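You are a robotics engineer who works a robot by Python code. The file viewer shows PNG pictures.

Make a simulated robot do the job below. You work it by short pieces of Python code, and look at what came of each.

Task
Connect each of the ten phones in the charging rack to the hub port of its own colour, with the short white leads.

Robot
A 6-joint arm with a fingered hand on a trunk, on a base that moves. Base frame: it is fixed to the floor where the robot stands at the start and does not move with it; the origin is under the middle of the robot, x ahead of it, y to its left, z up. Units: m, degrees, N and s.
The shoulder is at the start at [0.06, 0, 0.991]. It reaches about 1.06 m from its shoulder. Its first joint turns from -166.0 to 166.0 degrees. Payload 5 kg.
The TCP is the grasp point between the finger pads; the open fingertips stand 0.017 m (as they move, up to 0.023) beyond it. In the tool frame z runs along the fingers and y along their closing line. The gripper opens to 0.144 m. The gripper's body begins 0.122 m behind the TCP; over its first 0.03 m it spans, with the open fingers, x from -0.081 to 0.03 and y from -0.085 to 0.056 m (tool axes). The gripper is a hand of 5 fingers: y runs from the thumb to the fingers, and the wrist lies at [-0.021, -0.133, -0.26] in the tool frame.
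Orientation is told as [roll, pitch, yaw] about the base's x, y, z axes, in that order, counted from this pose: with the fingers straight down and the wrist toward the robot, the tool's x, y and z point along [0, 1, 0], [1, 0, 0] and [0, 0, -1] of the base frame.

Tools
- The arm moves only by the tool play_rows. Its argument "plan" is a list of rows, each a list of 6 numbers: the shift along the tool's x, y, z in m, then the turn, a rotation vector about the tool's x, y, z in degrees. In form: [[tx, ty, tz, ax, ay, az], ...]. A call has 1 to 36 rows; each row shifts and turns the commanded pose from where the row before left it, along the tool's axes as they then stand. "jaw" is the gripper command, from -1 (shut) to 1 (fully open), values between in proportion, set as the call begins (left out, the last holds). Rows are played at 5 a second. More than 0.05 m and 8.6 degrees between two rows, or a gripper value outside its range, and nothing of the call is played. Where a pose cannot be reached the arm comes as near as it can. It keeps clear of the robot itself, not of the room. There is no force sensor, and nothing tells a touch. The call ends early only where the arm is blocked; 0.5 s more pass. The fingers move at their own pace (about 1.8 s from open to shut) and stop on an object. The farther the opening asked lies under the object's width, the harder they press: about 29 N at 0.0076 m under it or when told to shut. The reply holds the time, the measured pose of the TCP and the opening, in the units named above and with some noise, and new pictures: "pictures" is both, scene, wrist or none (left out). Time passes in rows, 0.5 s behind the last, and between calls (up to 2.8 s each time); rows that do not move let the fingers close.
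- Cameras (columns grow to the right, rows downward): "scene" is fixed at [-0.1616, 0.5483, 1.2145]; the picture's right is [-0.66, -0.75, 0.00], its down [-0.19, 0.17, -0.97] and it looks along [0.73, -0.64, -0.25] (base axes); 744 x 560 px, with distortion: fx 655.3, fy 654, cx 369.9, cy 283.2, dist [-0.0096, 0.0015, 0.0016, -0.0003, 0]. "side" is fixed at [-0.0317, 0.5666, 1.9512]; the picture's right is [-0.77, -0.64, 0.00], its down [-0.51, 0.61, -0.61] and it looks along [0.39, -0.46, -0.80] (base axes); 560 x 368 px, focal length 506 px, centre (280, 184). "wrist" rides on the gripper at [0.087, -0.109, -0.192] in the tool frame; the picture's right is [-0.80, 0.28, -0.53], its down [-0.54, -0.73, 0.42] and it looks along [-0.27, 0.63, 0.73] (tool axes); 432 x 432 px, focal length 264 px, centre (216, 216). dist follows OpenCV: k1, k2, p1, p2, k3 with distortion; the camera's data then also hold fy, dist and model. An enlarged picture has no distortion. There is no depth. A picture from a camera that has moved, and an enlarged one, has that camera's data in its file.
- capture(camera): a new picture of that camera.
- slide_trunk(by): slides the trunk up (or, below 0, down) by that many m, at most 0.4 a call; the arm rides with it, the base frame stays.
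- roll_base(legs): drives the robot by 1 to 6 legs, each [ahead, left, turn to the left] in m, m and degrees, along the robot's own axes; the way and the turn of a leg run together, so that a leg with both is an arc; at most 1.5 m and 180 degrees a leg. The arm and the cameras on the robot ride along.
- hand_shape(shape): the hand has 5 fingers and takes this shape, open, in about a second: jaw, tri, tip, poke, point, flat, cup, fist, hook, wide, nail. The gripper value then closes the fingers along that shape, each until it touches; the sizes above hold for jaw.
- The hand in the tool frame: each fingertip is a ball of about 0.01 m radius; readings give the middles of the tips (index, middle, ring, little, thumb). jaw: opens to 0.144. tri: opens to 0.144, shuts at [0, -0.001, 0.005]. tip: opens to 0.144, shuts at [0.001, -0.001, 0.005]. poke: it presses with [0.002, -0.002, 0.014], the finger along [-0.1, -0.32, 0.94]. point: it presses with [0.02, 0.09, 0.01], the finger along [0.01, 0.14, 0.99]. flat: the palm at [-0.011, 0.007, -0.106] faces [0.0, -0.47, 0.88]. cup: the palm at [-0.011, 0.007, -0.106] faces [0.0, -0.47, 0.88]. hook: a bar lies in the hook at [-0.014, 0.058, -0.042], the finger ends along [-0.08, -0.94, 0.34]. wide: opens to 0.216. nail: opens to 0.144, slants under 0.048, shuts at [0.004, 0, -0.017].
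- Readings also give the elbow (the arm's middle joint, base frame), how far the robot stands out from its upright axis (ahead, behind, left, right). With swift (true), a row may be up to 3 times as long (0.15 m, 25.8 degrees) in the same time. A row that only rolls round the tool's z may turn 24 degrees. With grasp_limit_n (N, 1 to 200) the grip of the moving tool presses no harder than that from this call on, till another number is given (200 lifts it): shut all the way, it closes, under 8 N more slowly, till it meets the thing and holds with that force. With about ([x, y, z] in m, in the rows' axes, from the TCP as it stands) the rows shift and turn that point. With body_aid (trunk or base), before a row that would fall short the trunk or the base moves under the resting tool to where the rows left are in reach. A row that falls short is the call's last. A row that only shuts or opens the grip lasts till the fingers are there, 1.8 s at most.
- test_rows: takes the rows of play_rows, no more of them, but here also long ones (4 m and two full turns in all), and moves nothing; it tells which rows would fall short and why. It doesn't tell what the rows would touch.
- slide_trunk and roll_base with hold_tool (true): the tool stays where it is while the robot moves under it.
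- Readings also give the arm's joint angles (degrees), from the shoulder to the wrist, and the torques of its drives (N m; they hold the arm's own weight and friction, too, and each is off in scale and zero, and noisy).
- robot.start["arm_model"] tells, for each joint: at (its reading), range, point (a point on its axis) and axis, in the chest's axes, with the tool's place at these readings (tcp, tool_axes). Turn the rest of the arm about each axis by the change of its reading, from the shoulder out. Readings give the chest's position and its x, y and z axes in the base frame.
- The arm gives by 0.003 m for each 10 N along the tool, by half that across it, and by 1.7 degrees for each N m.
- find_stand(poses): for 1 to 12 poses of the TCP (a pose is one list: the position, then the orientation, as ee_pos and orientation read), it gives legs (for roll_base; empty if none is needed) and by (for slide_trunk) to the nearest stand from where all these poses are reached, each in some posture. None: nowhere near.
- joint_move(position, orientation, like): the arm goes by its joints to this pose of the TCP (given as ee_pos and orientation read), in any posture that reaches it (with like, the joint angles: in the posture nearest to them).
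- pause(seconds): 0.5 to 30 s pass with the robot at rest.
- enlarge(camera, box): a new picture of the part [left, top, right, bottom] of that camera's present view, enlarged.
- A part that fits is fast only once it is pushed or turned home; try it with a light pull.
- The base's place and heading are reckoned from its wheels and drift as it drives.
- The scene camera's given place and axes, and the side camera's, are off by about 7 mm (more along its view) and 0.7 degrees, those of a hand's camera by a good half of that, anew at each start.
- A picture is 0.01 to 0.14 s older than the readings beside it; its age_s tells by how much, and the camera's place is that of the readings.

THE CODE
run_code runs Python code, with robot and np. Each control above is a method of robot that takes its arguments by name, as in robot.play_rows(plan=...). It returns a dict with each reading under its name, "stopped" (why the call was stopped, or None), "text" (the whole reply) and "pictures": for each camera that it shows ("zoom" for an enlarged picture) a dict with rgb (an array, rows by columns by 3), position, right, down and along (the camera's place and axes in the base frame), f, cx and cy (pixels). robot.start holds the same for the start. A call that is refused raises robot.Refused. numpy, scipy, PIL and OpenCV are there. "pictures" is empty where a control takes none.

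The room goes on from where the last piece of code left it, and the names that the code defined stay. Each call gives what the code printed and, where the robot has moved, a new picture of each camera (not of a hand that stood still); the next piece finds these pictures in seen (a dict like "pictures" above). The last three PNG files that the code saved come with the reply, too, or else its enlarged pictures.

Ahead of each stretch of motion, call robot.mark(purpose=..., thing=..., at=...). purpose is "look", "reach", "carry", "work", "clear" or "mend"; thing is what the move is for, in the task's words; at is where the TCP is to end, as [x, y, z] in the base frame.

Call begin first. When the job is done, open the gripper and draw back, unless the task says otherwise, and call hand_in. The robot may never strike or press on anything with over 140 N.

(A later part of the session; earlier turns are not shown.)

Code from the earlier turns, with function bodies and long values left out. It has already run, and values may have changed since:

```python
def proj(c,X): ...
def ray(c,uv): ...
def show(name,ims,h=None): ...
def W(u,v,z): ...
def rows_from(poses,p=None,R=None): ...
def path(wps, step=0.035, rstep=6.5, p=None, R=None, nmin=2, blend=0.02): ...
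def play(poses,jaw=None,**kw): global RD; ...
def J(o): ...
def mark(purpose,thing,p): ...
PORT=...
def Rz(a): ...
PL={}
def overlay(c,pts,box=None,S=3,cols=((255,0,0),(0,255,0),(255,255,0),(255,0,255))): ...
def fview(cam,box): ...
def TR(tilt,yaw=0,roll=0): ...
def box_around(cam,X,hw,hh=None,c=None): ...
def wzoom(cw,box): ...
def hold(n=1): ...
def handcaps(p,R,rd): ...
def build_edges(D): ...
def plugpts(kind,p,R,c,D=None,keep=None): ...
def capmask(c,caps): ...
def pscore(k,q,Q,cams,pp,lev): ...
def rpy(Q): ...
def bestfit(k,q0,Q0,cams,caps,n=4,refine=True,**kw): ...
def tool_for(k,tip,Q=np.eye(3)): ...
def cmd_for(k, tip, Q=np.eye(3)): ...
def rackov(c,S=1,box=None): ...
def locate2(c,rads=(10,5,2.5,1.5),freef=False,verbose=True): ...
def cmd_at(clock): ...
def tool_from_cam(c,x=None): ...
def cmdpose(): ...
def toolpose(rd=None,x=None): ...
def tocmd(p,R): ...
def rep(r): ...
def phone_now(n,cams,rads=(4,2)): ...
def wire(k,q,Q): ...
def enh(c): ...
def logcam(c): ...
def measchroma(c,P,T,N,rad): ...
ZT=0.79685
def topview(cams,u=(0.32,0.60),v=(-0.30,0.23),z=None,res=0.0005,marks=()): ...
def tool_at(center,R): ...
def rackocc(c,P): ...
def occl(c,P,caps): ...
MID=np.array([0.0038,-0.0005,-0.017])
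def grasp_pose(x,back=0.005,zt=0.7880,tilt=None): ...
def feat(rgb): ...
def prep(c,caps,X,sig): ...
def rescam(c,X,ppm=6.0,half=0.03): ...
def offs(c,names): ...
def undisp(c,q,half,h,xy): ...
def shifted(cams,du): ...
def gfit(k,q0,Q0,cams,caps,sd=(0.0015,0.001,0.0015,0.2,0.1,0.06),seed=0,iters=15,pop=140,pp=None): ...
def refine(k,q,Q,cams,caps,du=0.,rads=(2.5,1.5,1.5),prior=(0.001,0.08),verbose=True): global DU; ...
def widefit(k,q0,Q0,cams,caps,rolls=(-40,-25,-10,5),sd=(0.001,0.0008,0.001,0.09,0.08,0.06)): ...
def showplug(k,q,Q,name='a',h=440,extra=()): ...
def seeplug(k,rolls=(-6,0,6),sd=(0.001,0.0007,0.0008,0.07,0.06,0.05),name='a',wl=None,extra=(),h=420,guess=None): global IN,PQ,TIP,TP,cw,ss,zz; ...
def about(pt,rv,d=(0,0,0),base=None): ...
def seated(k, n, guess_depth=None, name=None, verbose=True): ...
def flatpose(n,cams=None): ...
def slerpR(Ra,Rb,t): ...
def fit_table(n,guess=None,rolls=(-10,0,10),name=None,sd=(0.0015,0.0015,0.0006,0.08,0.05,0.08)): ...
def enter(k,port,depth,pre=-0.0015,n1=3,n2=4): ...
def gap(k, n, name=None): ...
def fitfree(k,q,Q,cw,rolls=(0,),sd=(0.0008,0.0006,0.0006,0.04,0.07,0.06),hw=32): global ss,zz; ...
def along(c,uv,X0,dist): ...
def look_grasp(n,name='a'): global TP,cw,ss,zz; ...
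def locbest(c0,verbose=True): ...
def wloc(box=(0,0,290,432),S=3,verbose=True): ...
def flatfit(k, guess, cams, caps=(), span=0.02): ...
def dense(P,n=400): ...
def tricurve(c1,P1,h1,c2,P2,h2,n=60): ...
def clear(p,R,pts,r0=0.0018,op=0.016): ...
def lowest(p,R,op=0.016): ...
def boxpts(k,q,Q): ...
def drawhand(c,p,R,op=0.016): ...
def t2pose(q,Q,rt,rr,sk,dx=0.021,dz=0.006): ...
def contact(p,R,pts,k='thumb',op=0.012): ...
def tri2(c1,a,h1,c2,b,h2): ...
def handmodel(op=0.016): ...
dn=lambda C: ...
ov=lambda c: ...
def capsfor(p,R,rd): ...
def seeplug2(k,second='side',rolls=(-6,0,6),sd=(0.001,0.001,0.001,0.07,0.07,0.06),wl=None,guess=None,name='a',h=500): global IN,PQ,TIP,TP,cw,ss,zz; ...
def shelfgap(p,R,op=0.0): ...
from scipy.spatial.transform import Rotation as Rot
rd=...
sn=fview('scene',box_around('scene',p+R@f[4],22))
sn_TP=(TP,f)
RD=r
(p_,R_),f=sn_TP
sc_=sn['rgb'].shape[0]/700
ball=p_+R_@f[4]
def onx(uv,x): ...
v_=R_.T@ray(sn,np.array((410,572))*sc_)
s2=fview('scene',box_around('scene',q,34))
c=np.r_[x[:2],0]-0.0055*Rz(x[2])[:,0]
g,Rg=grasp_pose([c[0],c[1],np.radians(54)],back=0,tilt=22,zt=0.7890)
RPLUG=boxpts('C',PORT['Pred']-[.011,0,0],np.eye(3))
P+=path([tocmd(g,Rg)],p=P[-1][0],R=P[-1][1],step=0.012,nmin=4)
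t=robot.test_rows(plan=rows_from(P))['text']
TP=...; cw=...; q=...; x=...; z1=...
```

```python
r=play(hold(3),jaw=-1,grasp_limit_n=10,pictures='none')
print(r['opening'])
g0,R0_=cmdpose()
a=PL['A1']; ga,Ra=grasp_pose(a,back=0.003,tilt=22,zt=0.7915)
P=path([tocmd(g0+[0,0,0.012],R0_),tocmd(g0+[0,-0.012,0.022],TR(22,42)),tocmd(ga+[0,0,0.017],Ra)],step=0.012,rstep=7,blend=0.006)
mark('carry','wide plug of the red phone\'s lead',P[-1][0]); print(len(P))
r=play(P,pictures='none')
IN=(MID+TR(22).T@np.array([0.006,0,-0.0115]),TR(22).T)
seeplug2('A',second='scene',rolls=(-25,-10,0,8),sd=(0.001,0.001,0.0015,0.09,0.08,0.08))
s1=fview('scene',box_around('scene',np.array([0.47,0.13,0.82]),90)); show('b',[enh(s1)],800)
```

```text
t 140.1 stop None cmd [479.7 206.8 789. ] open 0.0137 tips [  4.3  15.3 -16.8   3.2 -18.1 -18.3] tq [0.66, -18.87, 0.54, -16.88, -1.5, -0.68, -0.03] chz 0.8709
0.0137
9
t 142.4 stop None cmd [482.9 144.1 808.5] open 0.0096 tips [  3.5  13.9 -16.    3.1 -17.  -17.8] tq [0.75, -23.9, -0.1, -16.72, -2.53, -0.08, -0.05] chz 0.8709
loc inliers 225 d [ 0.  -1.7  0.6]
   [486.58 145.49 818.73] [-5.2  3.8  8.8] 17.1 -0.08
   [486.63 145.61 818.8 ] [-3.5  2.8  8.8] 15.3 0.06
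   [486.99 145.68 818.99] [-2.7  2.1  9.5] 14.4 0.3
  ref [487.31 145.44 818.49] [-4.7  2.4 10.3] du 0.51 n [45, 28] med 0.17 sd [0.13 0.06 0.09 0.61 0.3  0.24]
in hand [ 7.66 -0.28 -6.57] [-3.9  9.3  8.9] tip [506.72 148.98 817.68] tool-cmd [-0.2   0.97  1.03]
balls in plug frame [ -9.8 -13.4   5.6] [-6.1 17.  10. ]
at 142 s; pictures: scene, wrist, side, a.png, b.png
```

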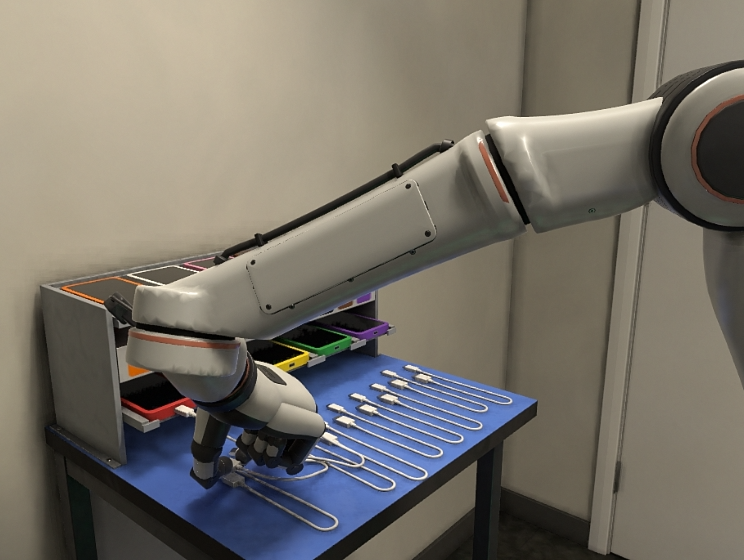

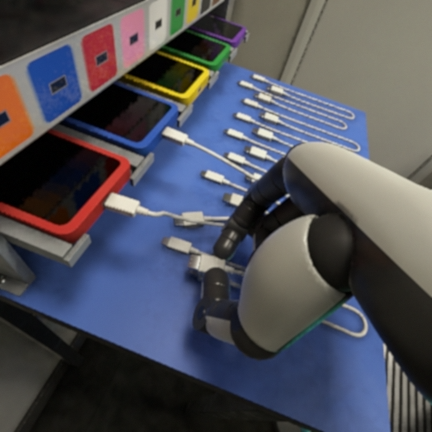

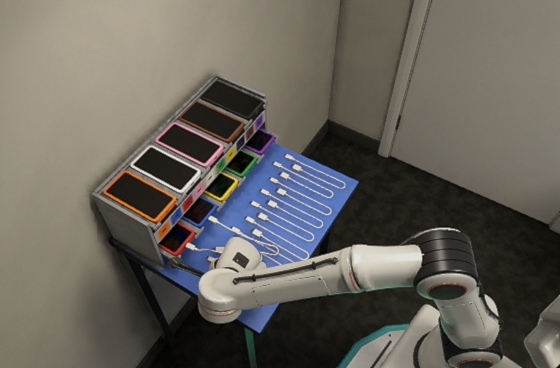

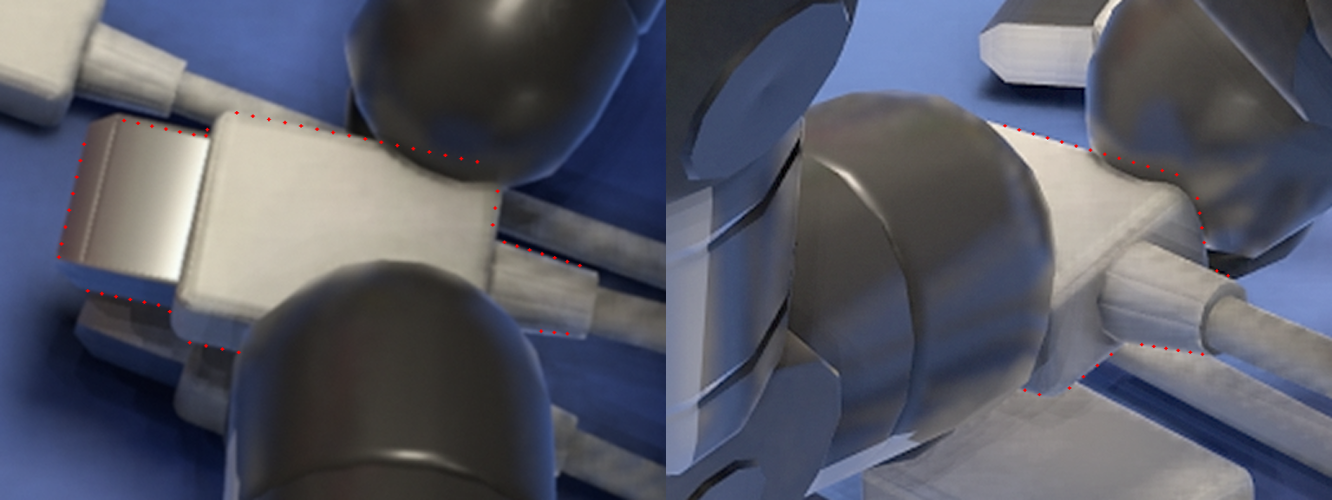

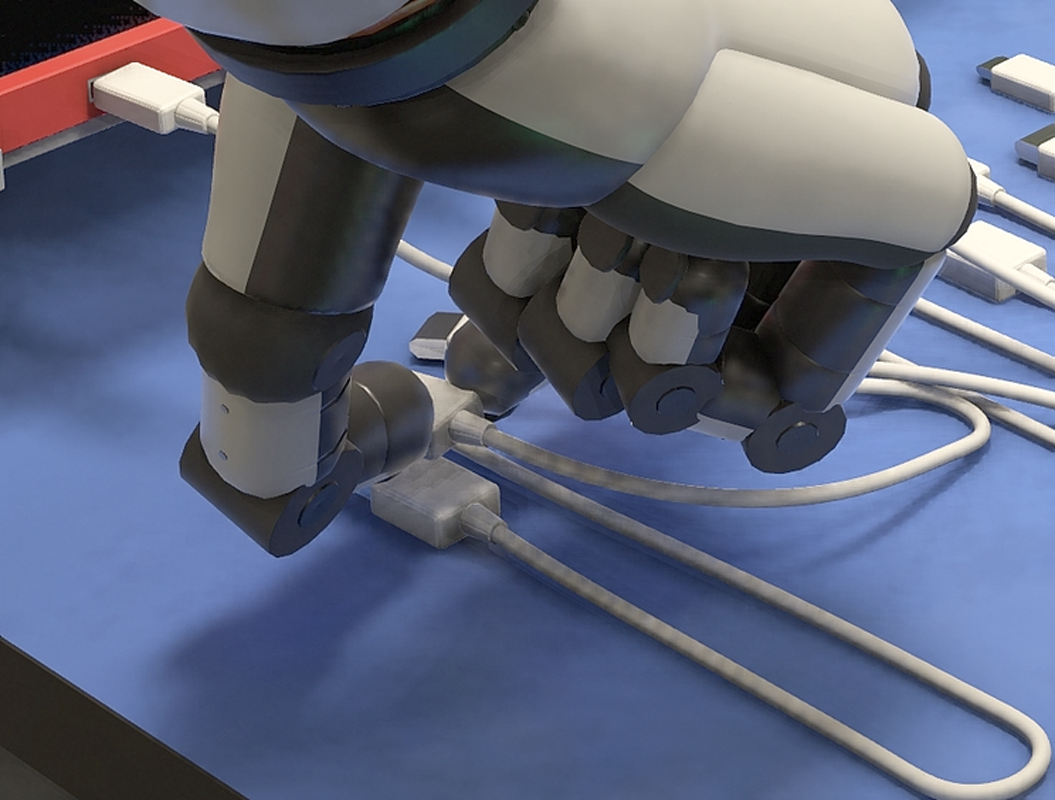

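```python
g0,R0_=cmdpose(); mid0=g0+R0_@MID
Rn=TR(22,1.4,-3); pn=lambda dz:tocmd(mid0+[0,-0.0003,dz]-Rn@MID,Rn)
r=play(path([pn(-0.0105)],step=0.005,nmin=3),pictures='none')
r=play(hold(1)+path([pn(-0.0175)],step=0.002,nmin=4),jaw=-1,grasp_limit_n=2,pictures='none')
seeplug2('A',second='scene',rolls=(-8,0,8),sd=(0.001,0.001,0.001,0.07,0.06,0.08),guess=(np.r_[PQ[0][:2],ZT+0.0122],Rz(np.radians(8))))
s1=fview('scene',box_around('scene',np.array([0.47,0.13,0.82]),70)); show('b',[enh(s1)],700)
```

```text
t 143.5 stop None cmd [482.9 142.9 798. ] open 0.0091 tips [  5.1  12.6 -16.4   4.  -16.6 -17.6] tq [1.99, -20.58, 0.02, -13.49, -1.56, 0.32, -0.2] chz 0.871
t 145.0 stop None cmd [482.9 142.9 791. ] open 0.0104 tips [  3.8  16.6 -15.1   4.1 -16.1 -18.7] tq [-0.01, -18.28, -0.13, -11.7, -0.36, 0.01, -0.39] chz 0.871
loc inliers 228 d [ 1.3 -1.4 -0.6]
   [489.17 142.32 809.15] [-4.9 -0.9  1.5] 9.2 -0.03
   [489.41 142.28 809.12] [-2.1 -1.2  1.3] 9.0 0.24
   [489.1  142.36 809.24] [ 0.5 -0.8  1.3] 8.6 -0.0
  ref [490.9  141.62 808.15] [-6.   0.2  0.9] du 1.76 n [58, 33] med 0.28 sd [0.14 0.08 0.1  0.63 0.23 0.17]
in hand [10.52  2.27 -6.  ] [-3.4  7.4 -0.5] tip [510.65 141.95 808.09] tool-cmd [0.49 0.35 7.47]
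balls in plug frame [ -9.6 -14.7   5. ] [-10.9  17.7  10.3]
at 145 s; pictures: scene, wrist, side, a.png, b.png
```

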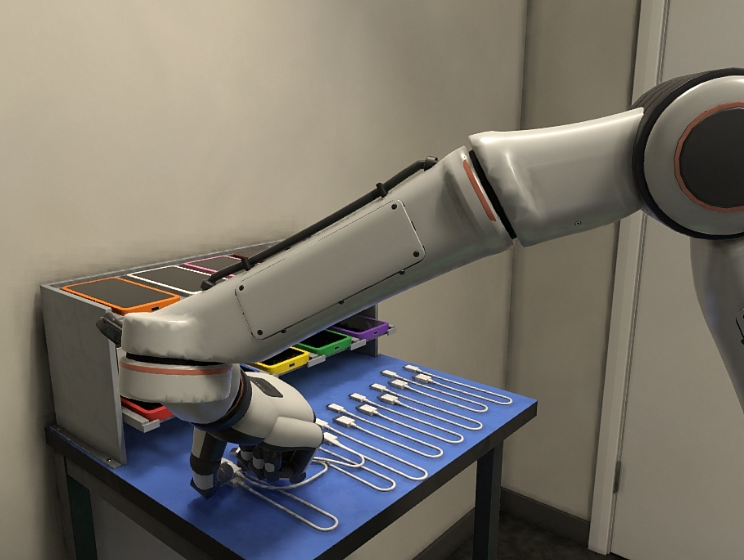

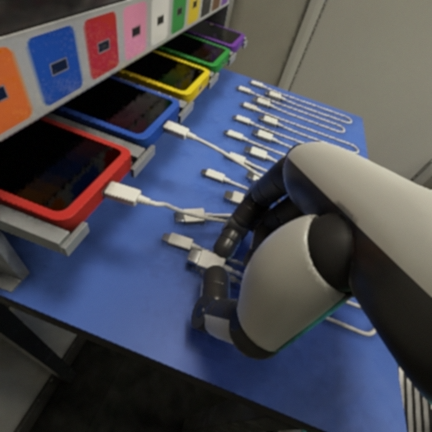

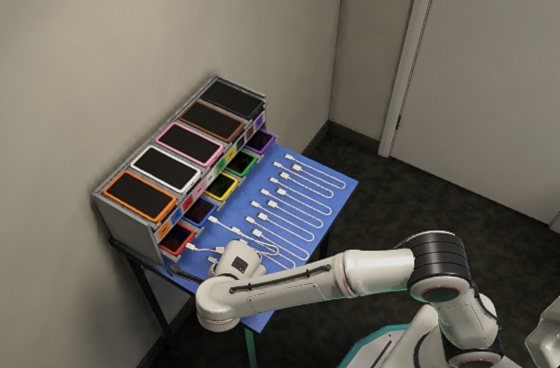

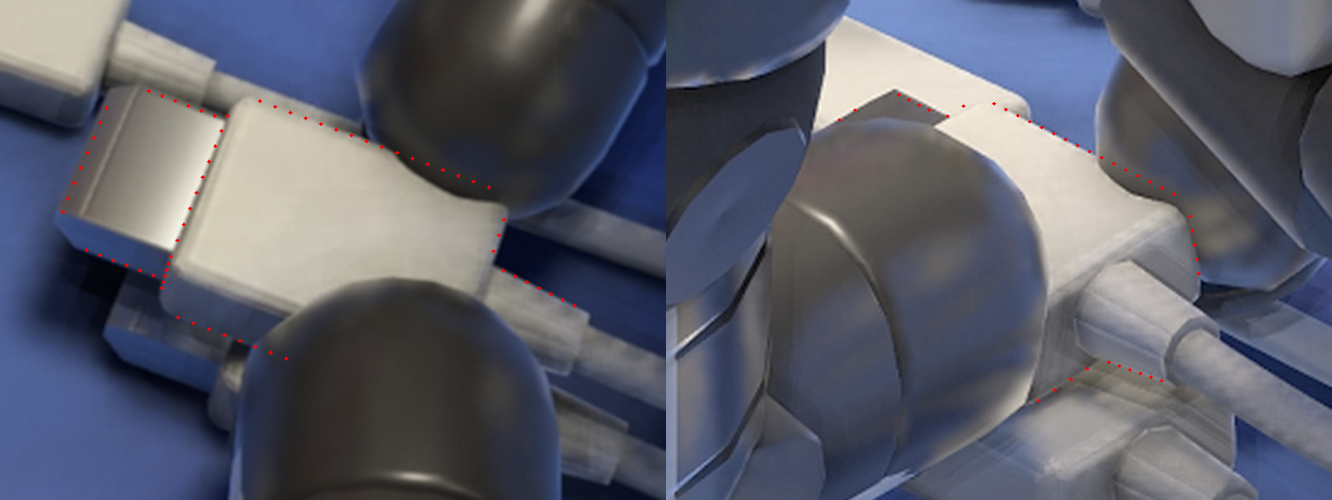

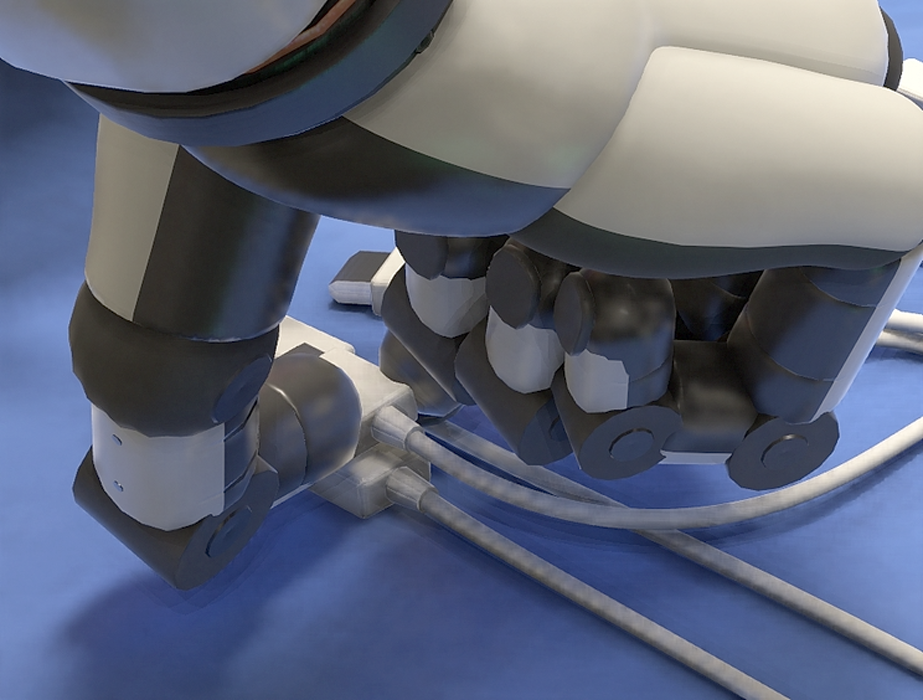

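```python
g0,R0_=cmdpose(); mid0=g0+R0_@MID
Rn=TR(22,1.4,-7)
r=play(path([tocmd(mid0+[0.0015,0.002,0.0003]-Rn@MID,Rn)],nmin=3),jaw=J(0.0138),grasp_limit_n=10,pictures='none')
seeplug2('A',second='scene',rolls=(-8,0,8),sd=(0.0015,0.001,0.001,0.07,0.06,0.1),guess=(np.r_[0.490,0.144,ZT+0.0122],Rz(np.radians(4))))
print('MID height',(TP[0]+TP[1]@MID)[2]-ZT)
s1=fview('scene',box_around('scene',np.array([0.47,0.13,0.82]),70)); show('b',[enh(s1)],700)
```

```text
t 146.1 stop None cmd [484.4 143.7 791.5] open 0.0142 tips [  3.4  18.6 -13.4   4.9 -16.7 -21.2] tq [1.9, -20.92, 0.05, -12.68, -1.41, -0.03, -0.1] chz 0.871
loc inliers 314 d [ 0.1 -0.3  1.1]
   [491.08 143.89 808.54] [-2.4 -0.4  2.2] 22.2 1.14
   [490.95 143.99 808.66] [-2.  -0.5  2.4] 22.0 0.98
   [490.91 144.06 808.67] [-2.2 -0.9  2.8] 20.4 0.95
  ref [492.22 143.07 807.73] [-3.5 -0.2  2.4] du 2.21 n [50, 43] med 0.22 sd [0.18 0.12 0.13 0.52 0.15 0.14]
in hand [11.28  3.65 -7.03] [3.3 6.6 0.7] tip [511.95 143.92 807.81] tool-cmd [-0.12  1.51  5.16]
balls in plug frame [ -9.9 -14.6   3.8] [-10.9  21.1   9.7]
MID height 0.01681342022035459
at 146 s; pictures: scene, wrist, side, a.png, b.png
```

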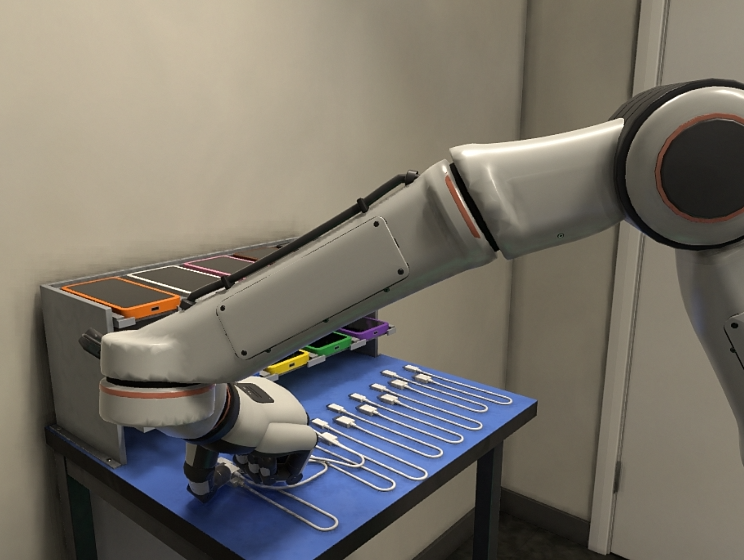

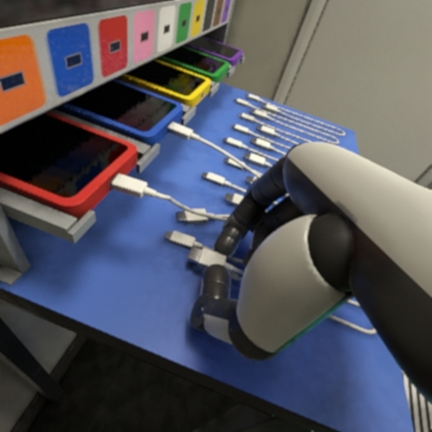

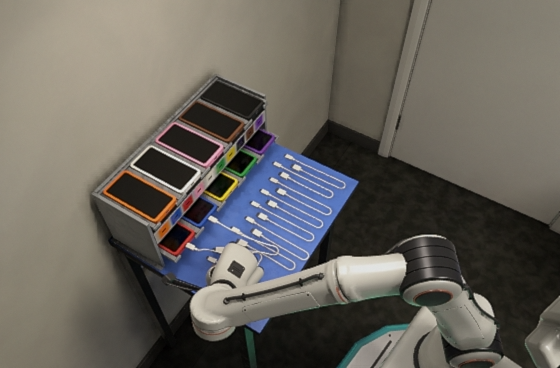

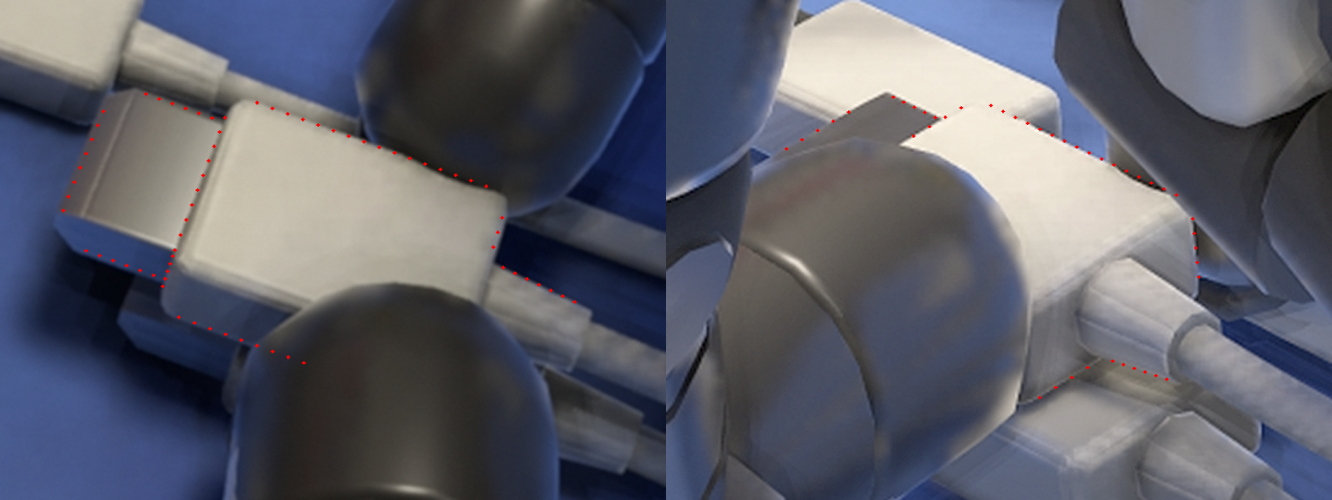

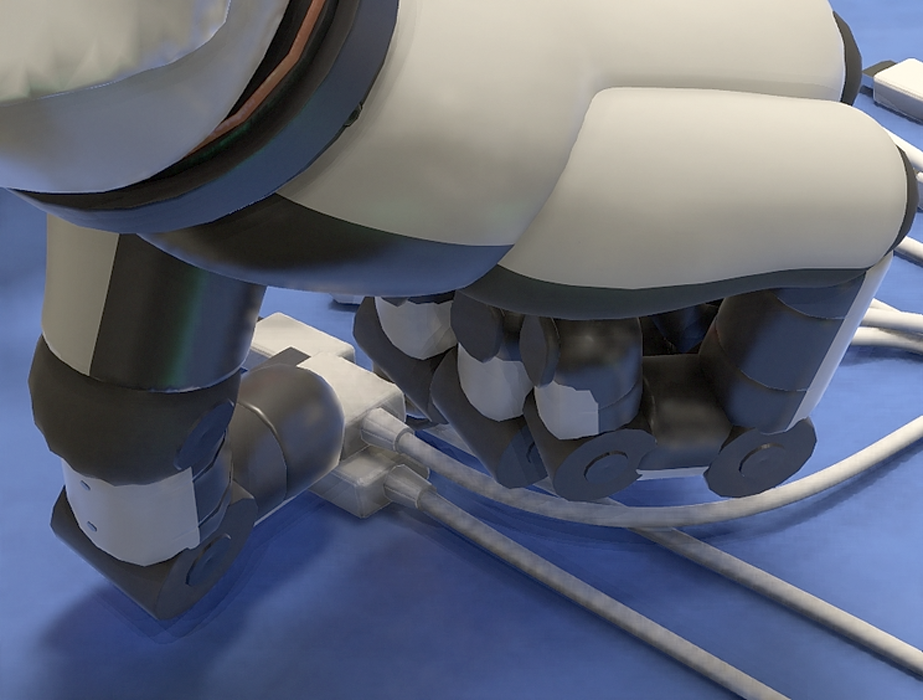

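```python
p,R=TP; f=np.array(RD['fingertips'])
qa=np.r_[PL['A1'][:2],ZT+.00405]; Qa=Rz(PL['A1'][2])
z1=wzoom(cw,box_around('wrist',qa,30)); s2=fview('scene',box_around('scene',qa+[0,0.01,0.005],36))
th=np.linspace(0,2*np.pi,40)
disc=p+(f[4]+[0,0,0.0115]+0.007*np.c_[np.cos(th),np.sin(th),0*th])@R.T
gm=lambda c:dict(c,rgb=(255*(c['rgb']/255.)**0.6).astype(np.uint8))
show('a',[overlay(gm(z1),[plugpts('A',qa,Qa,z1)[0],disc],[0,0,432,432],2),overlay(gm(s2),[plugpts('A',qa,Qa,s2)[0],disc],[0,0,744,564],2)],800)
print([np.round((p+R@f[i])*1000-[0,0,ZT*1000],1) for i in (0,4)])
```

```text
[array([483. , 128.3,  15.6]), array([480.4, 164.2,  19.2])]
at 146 s; pictures: a.png
```

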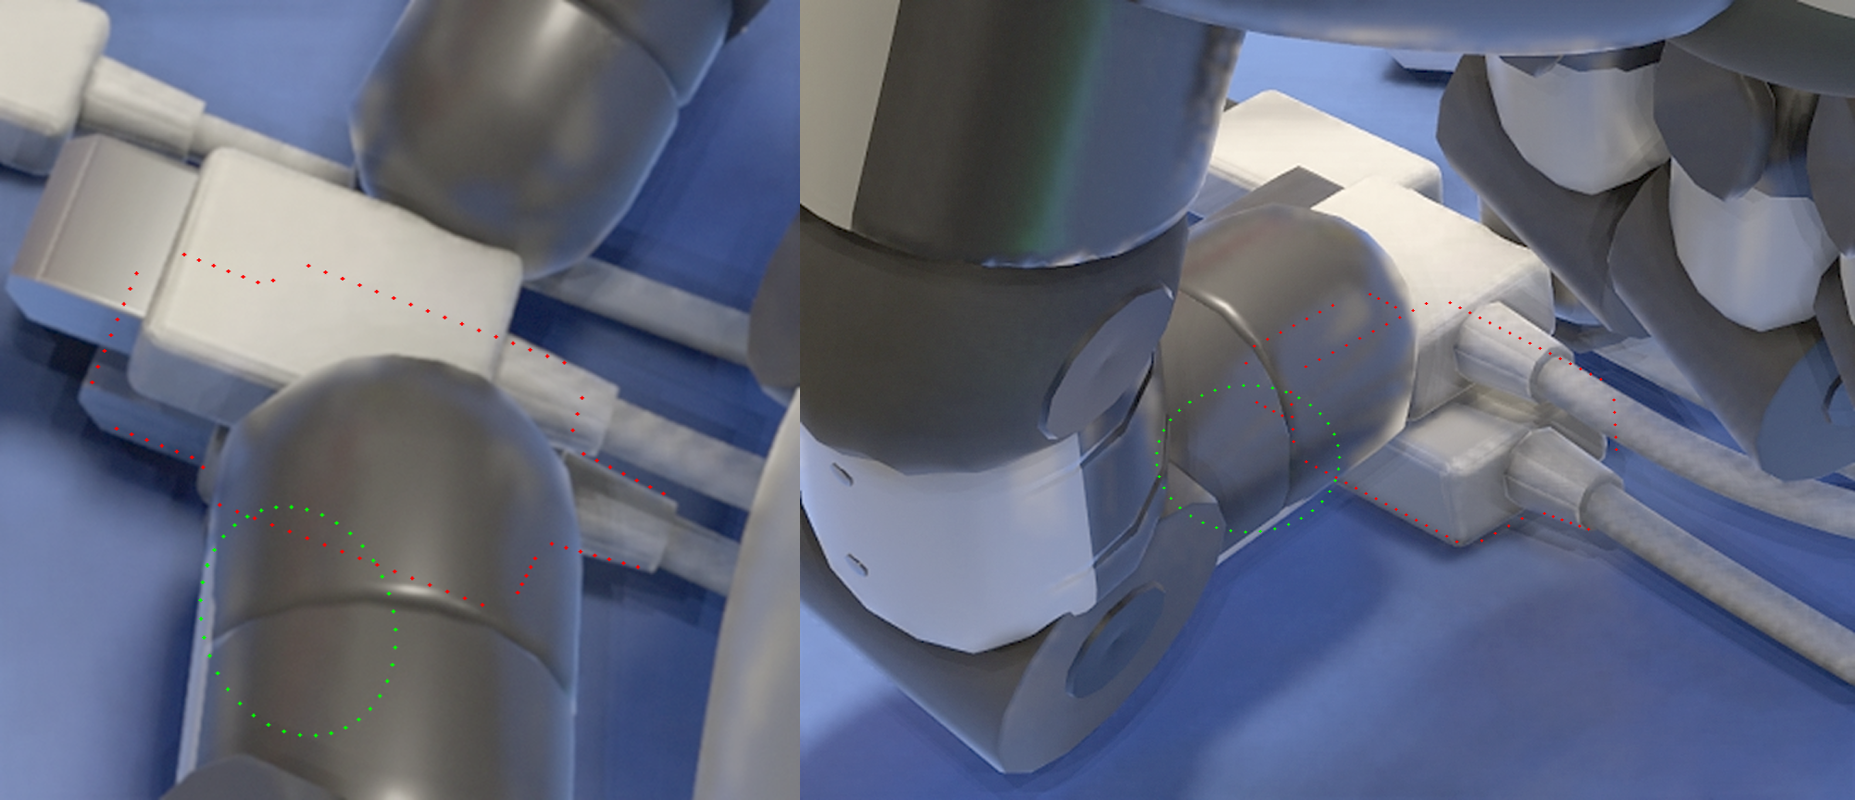

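```python
g0,R0_=cmdpose(); mid0=g0+R0_@MID
Rn=TR(22,1.4,-6)
r=play(path([tocmd(mid0+[0.0015,0.0015,0.0005]-Rn@MID,Rn)],nmin=2),jaw=J(0.020),pictures='none')
seeplug2('A',second='scene',rolls=(-8,0,8),sd=(0.002,0.0015,0.001,0.07,0.06,0.15),guess=(np.r_[0.490,0.144,ZT+0.0122],Rz(np.radians(4))))
f=np.array(RD['fingertips']); print([np.round((TP[0]+TP[1]@f[i])*1000-[0,0,ZT*1000],1) for i in (0,4)])
s1=fview('scene',box_around('scene',np.array([0.47,0.13,0.82]),70)); show('b',[enh(s1)],700)
```

```text
t 147.0 stop None cmd [485.9 145.5 791.9] open 0.0219 tips [  3.6  22.5 -14.6   3.2 -23.5 -17.9] tq [0.77, -24.3, 0.06, -15.56, -2.4, 0.17, 0.01] chz 0.8708
loc inliers 268 d [ 0.7 -1.3 -0. ]
   [489.15 143.53 806.53] [-0.4 -0.7  8.7] -20.0 -0.17
   [488.94 142.84 805.52] [-9.3 -2.2  9.7] -20.1 -0.31
   [488.94 143.3  806.24] [-0.1 -1.9  9.4] -21.0 -0.34
  ref [489.77 143.22 806.15] [-1.3 -2.2 10.7] du -0.16 n [36, 32] med 0.52 sd [0.18 0.1  0.12 0.46 0.39 0.35]
in hand [  7.89   3.91 -10.12] [5.6 3.8 9.2] tip [509.17 146.87 806.92] tool-cmd [0.3  0.26 1.53]
balls in plug frame [ -8.4 -17.2   4.4] [-2.5 28.6  3.4]
[array([484.5, 124.9,  13.7]), array([481.9, 170.9,  11.9])]
at 147 s; pictures: scene, wrist, side, a.png, b.png
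```

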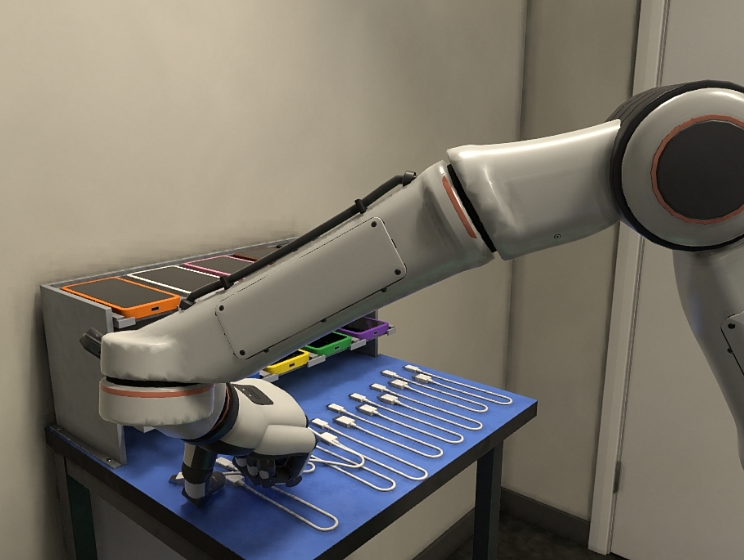

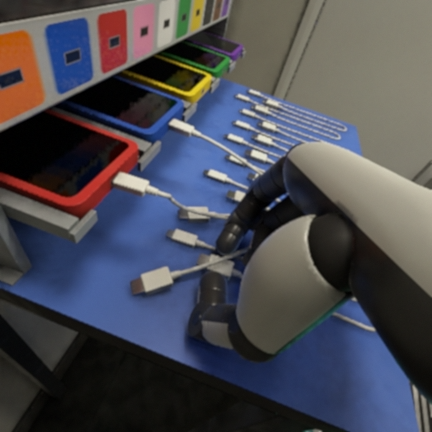

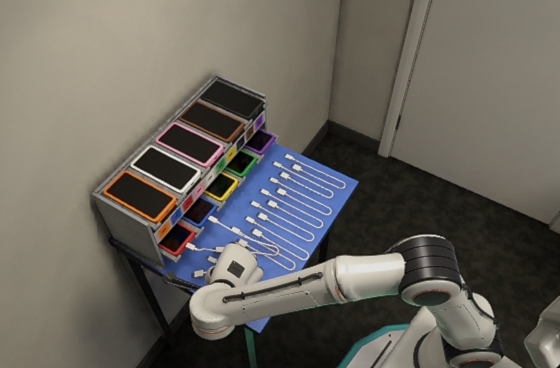

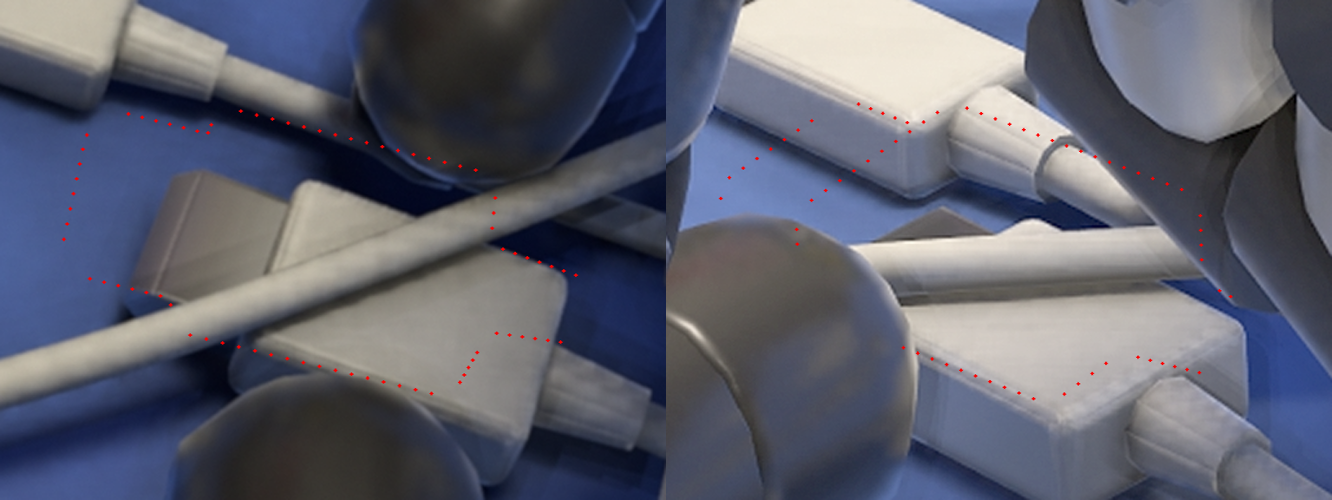

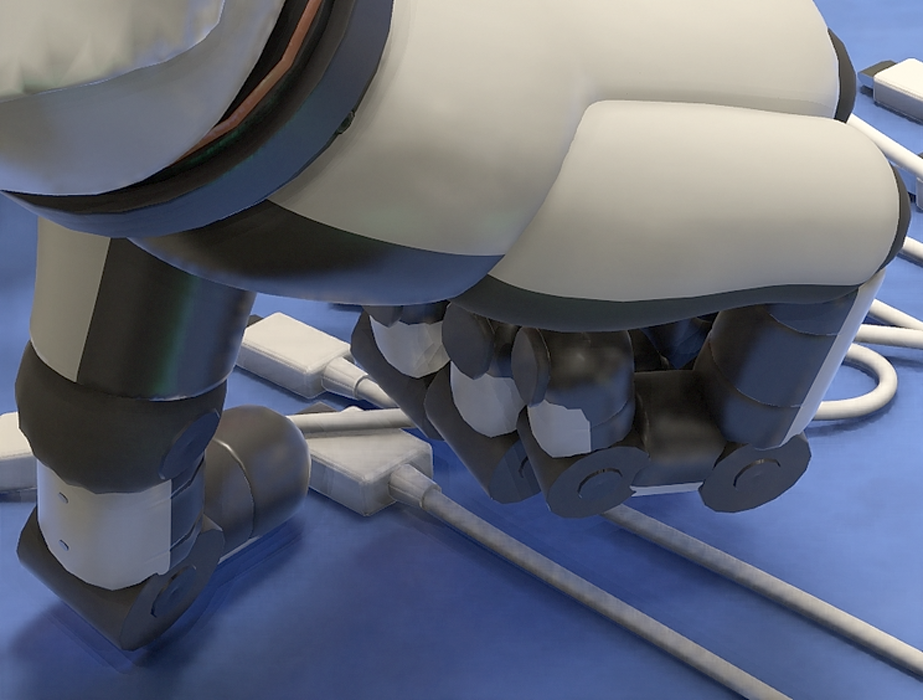

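```python
q=np.r_[0.518,0.19,ZT+0.004]
tv=topview([cw],u=(0.42,0.60),v=(0.06,0.23),res=0.0003)
d1=fview('side',box_around('side',np.array([0.50,0.14,0.81]),60)); s1=fview('scene',box_around('scene',np.array([0.49,0.15,0.82]),120))
show('a',tv+[enh(d1)],600); show('b',[enh(s1)],700)
```

```text
at 147 s; pictures: a.png, b.png
```

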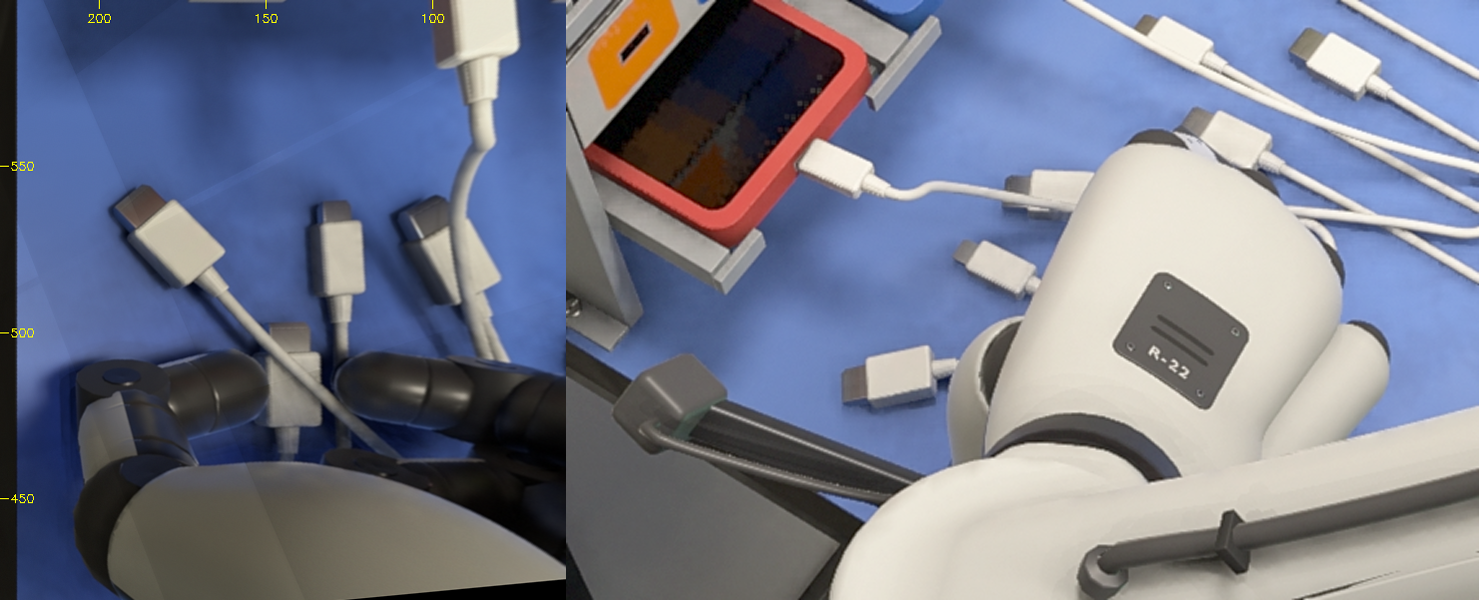

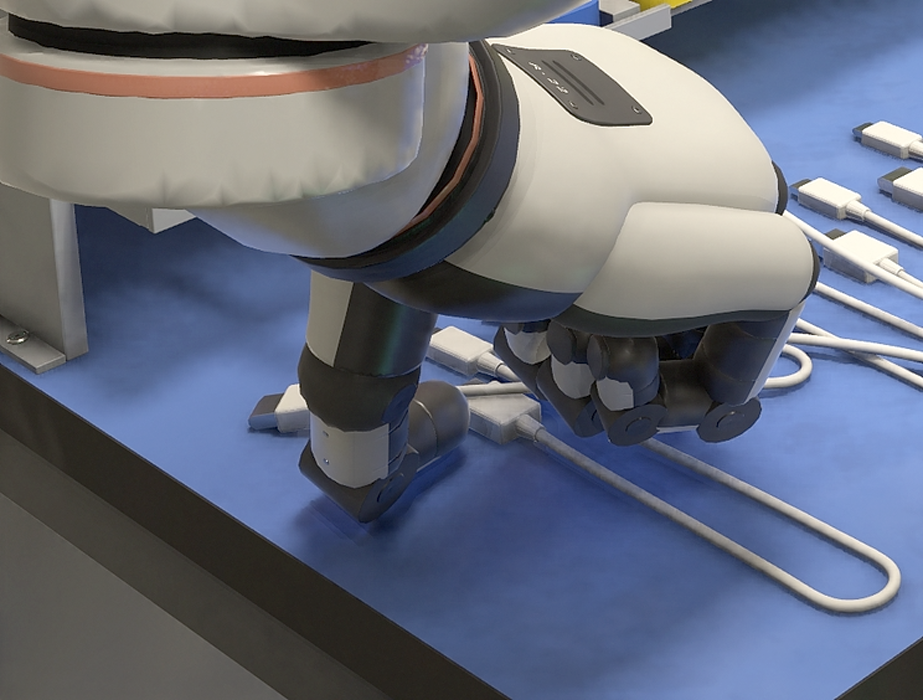

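```python
g0,R0_=cmdpose(); f=np.array(RD['fingertips']); it0=g0+R0_@f[0]
mark('mend','wide plug of the red phone\'s lead',W(0.47,0.20,0.83))
R1=TR(19,6,-3); R2=TR(15,18,-2)
P=path([tocmd(it0+[-0.004,0,0.0025]-R1@f[0],R1),tocmd(it0+[-0.040,0,0.0025]-R2@f[0],R2)],step=0.009,rstep=4,blend=0.003)
R3=TR(8,40)
P+=path([tocmd(it0+[-0.038,0.0,0.02]-R2@f[0],R2),tocmd(np.array([0.468,0.19,0.828]),R3)],p=P[-1][0],R=P[-1][1],step=0.018,blend=0.008)
print(len(P)); r=play(P,pictures='none')
cw=wloc(); TP=tool_from_cam(cw)
tv=topview([cw],u=(0.42,0.60),v=(0.06,0.24),res=0.0003)
d1=fview('side',box_around('side',np.array([0.50,0.14,0.81]),60)); s1=fview('scene',box_around('scene',np.array([0.49,0.15,0.82]),120))
show('a',tv+[enh(d1)],600); show('b',[enh(s1)],700)
```

```text
12
t 150.5 stop None cmd [468. 190. 828.] open 0.0209 tips [  4.2  20.7 -15.8   3.6 -21.2 -18.3] tq [0.23, -22.12, 0.25, -18.09, -2.3, -0.67, 0.01] chz 0.8709
loc inliers 101 d [ 1.4 -1.8  1.5]
at 151 s; pictures: scene, wrist, side, a.png, b.png
```

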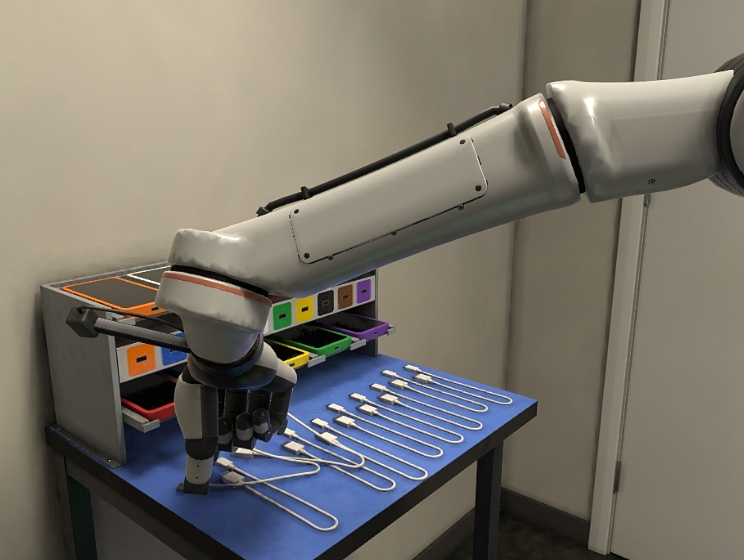

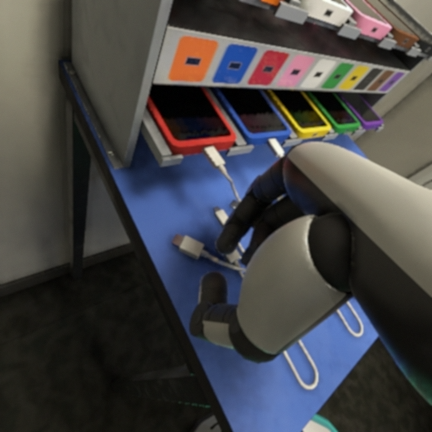

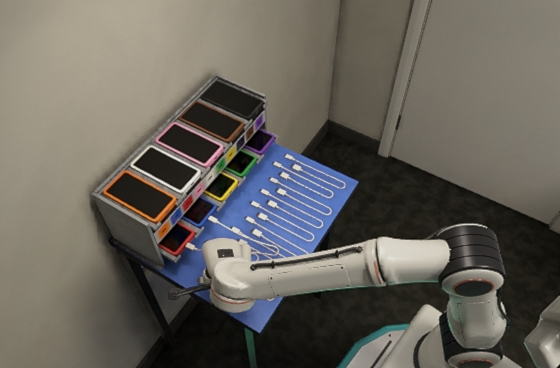

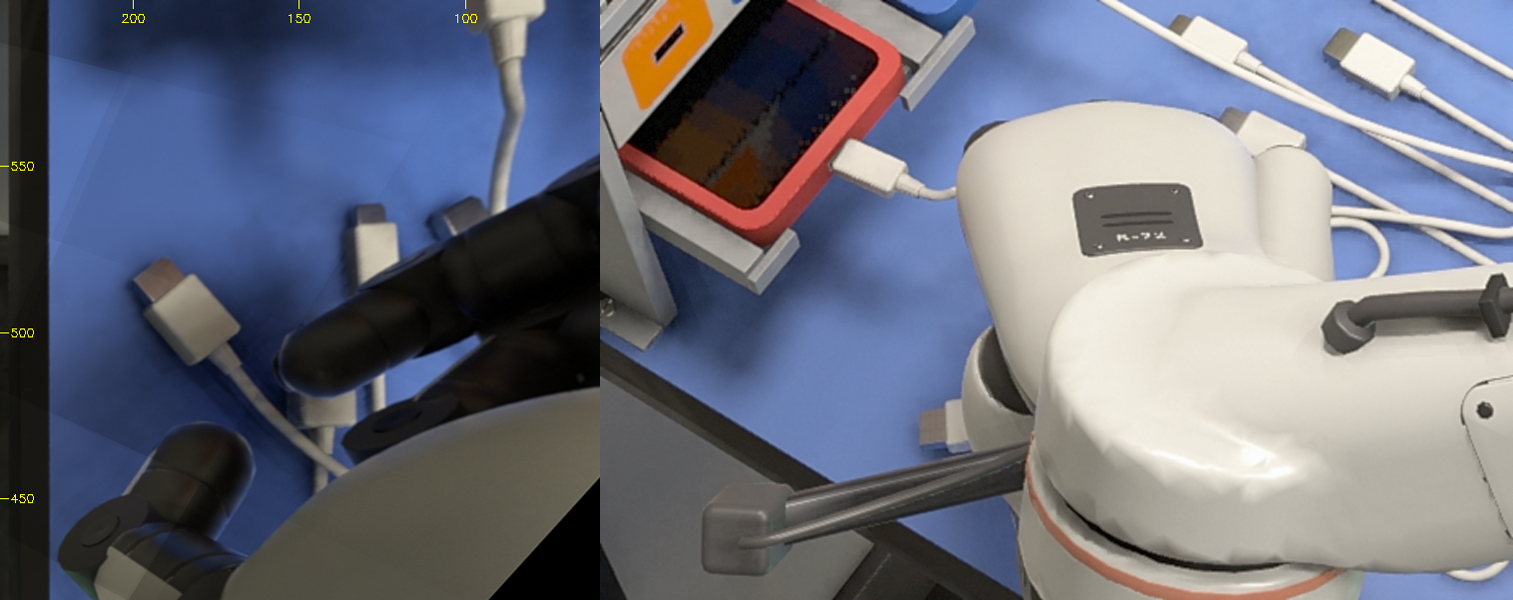

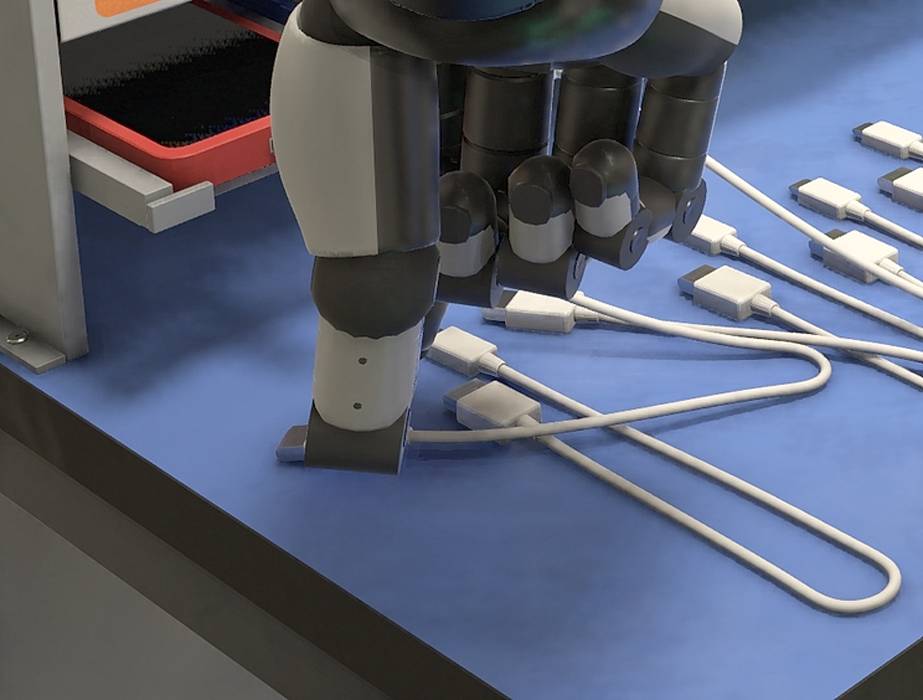

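```python
q0=np.array([0.502,0.185,ZT+0.007]); Q0=Rot.from_euler('xyz',[0,10,35],degrees=True).as_matrix()
zz=wzoom(cw,box_around('wrist',q0,32)); sA=fview('scene',box_around('scene',q0,40)); dA=fview('side',box_around('side',q0,24))
def allcaps(p,R,op=0.021,parts=('index','thumb')):
    o=[]
    for k in parts:
        P,r=handmodel(op)[k]
        for i in range(0,len(P)-1,10): o.append((p+R@P[i],p+R@P[i+10],max(r[i],r[i+10])+0.001))
    return o
q,Q=widefit('A',q0,Q0,[zz,sA,dA],allcaps(*TP),rolls=(-10,0,10),sd=(0.002,0.002,0.002,0.1,0.12,0.1))
ov=lambda c,k='A':overlay(enh(c),[plugpts(k,q,Q,c)[0][::2]],[0,0,c['rgb'].shape[1],c['rgb'].shape[0]],1)
show('a',[ov(zz),ov(sA),ov(dA)],500)
print('lowest corner above table',((boxpts('A',q,Q)[:42,2]).min()-ZT)*1000,'centre',(q[2]-ZT)*1000)
```

```text
[502.45 185.02 804.91] [-2.   8.9 36.3] 48.4 -0.41
   [502.92 184.52 803.64] [-9.6  6.7 37.6] 48.2 -0.32
   [502.39 185.04 804.86] [-0.8  9.  36.1] 47.8 -0.45
  ref [502.73 184.61 803.99] [-5.9  6.  38. ] du -0.43 n [82, 6, 31] med 0.2 sd [0.08 0.07 0.14 1.02 0.86 0.29]
lowest corner above table 1.14766959041801 centre 7.137726574717229
at 151 s; pictures: a.png
```

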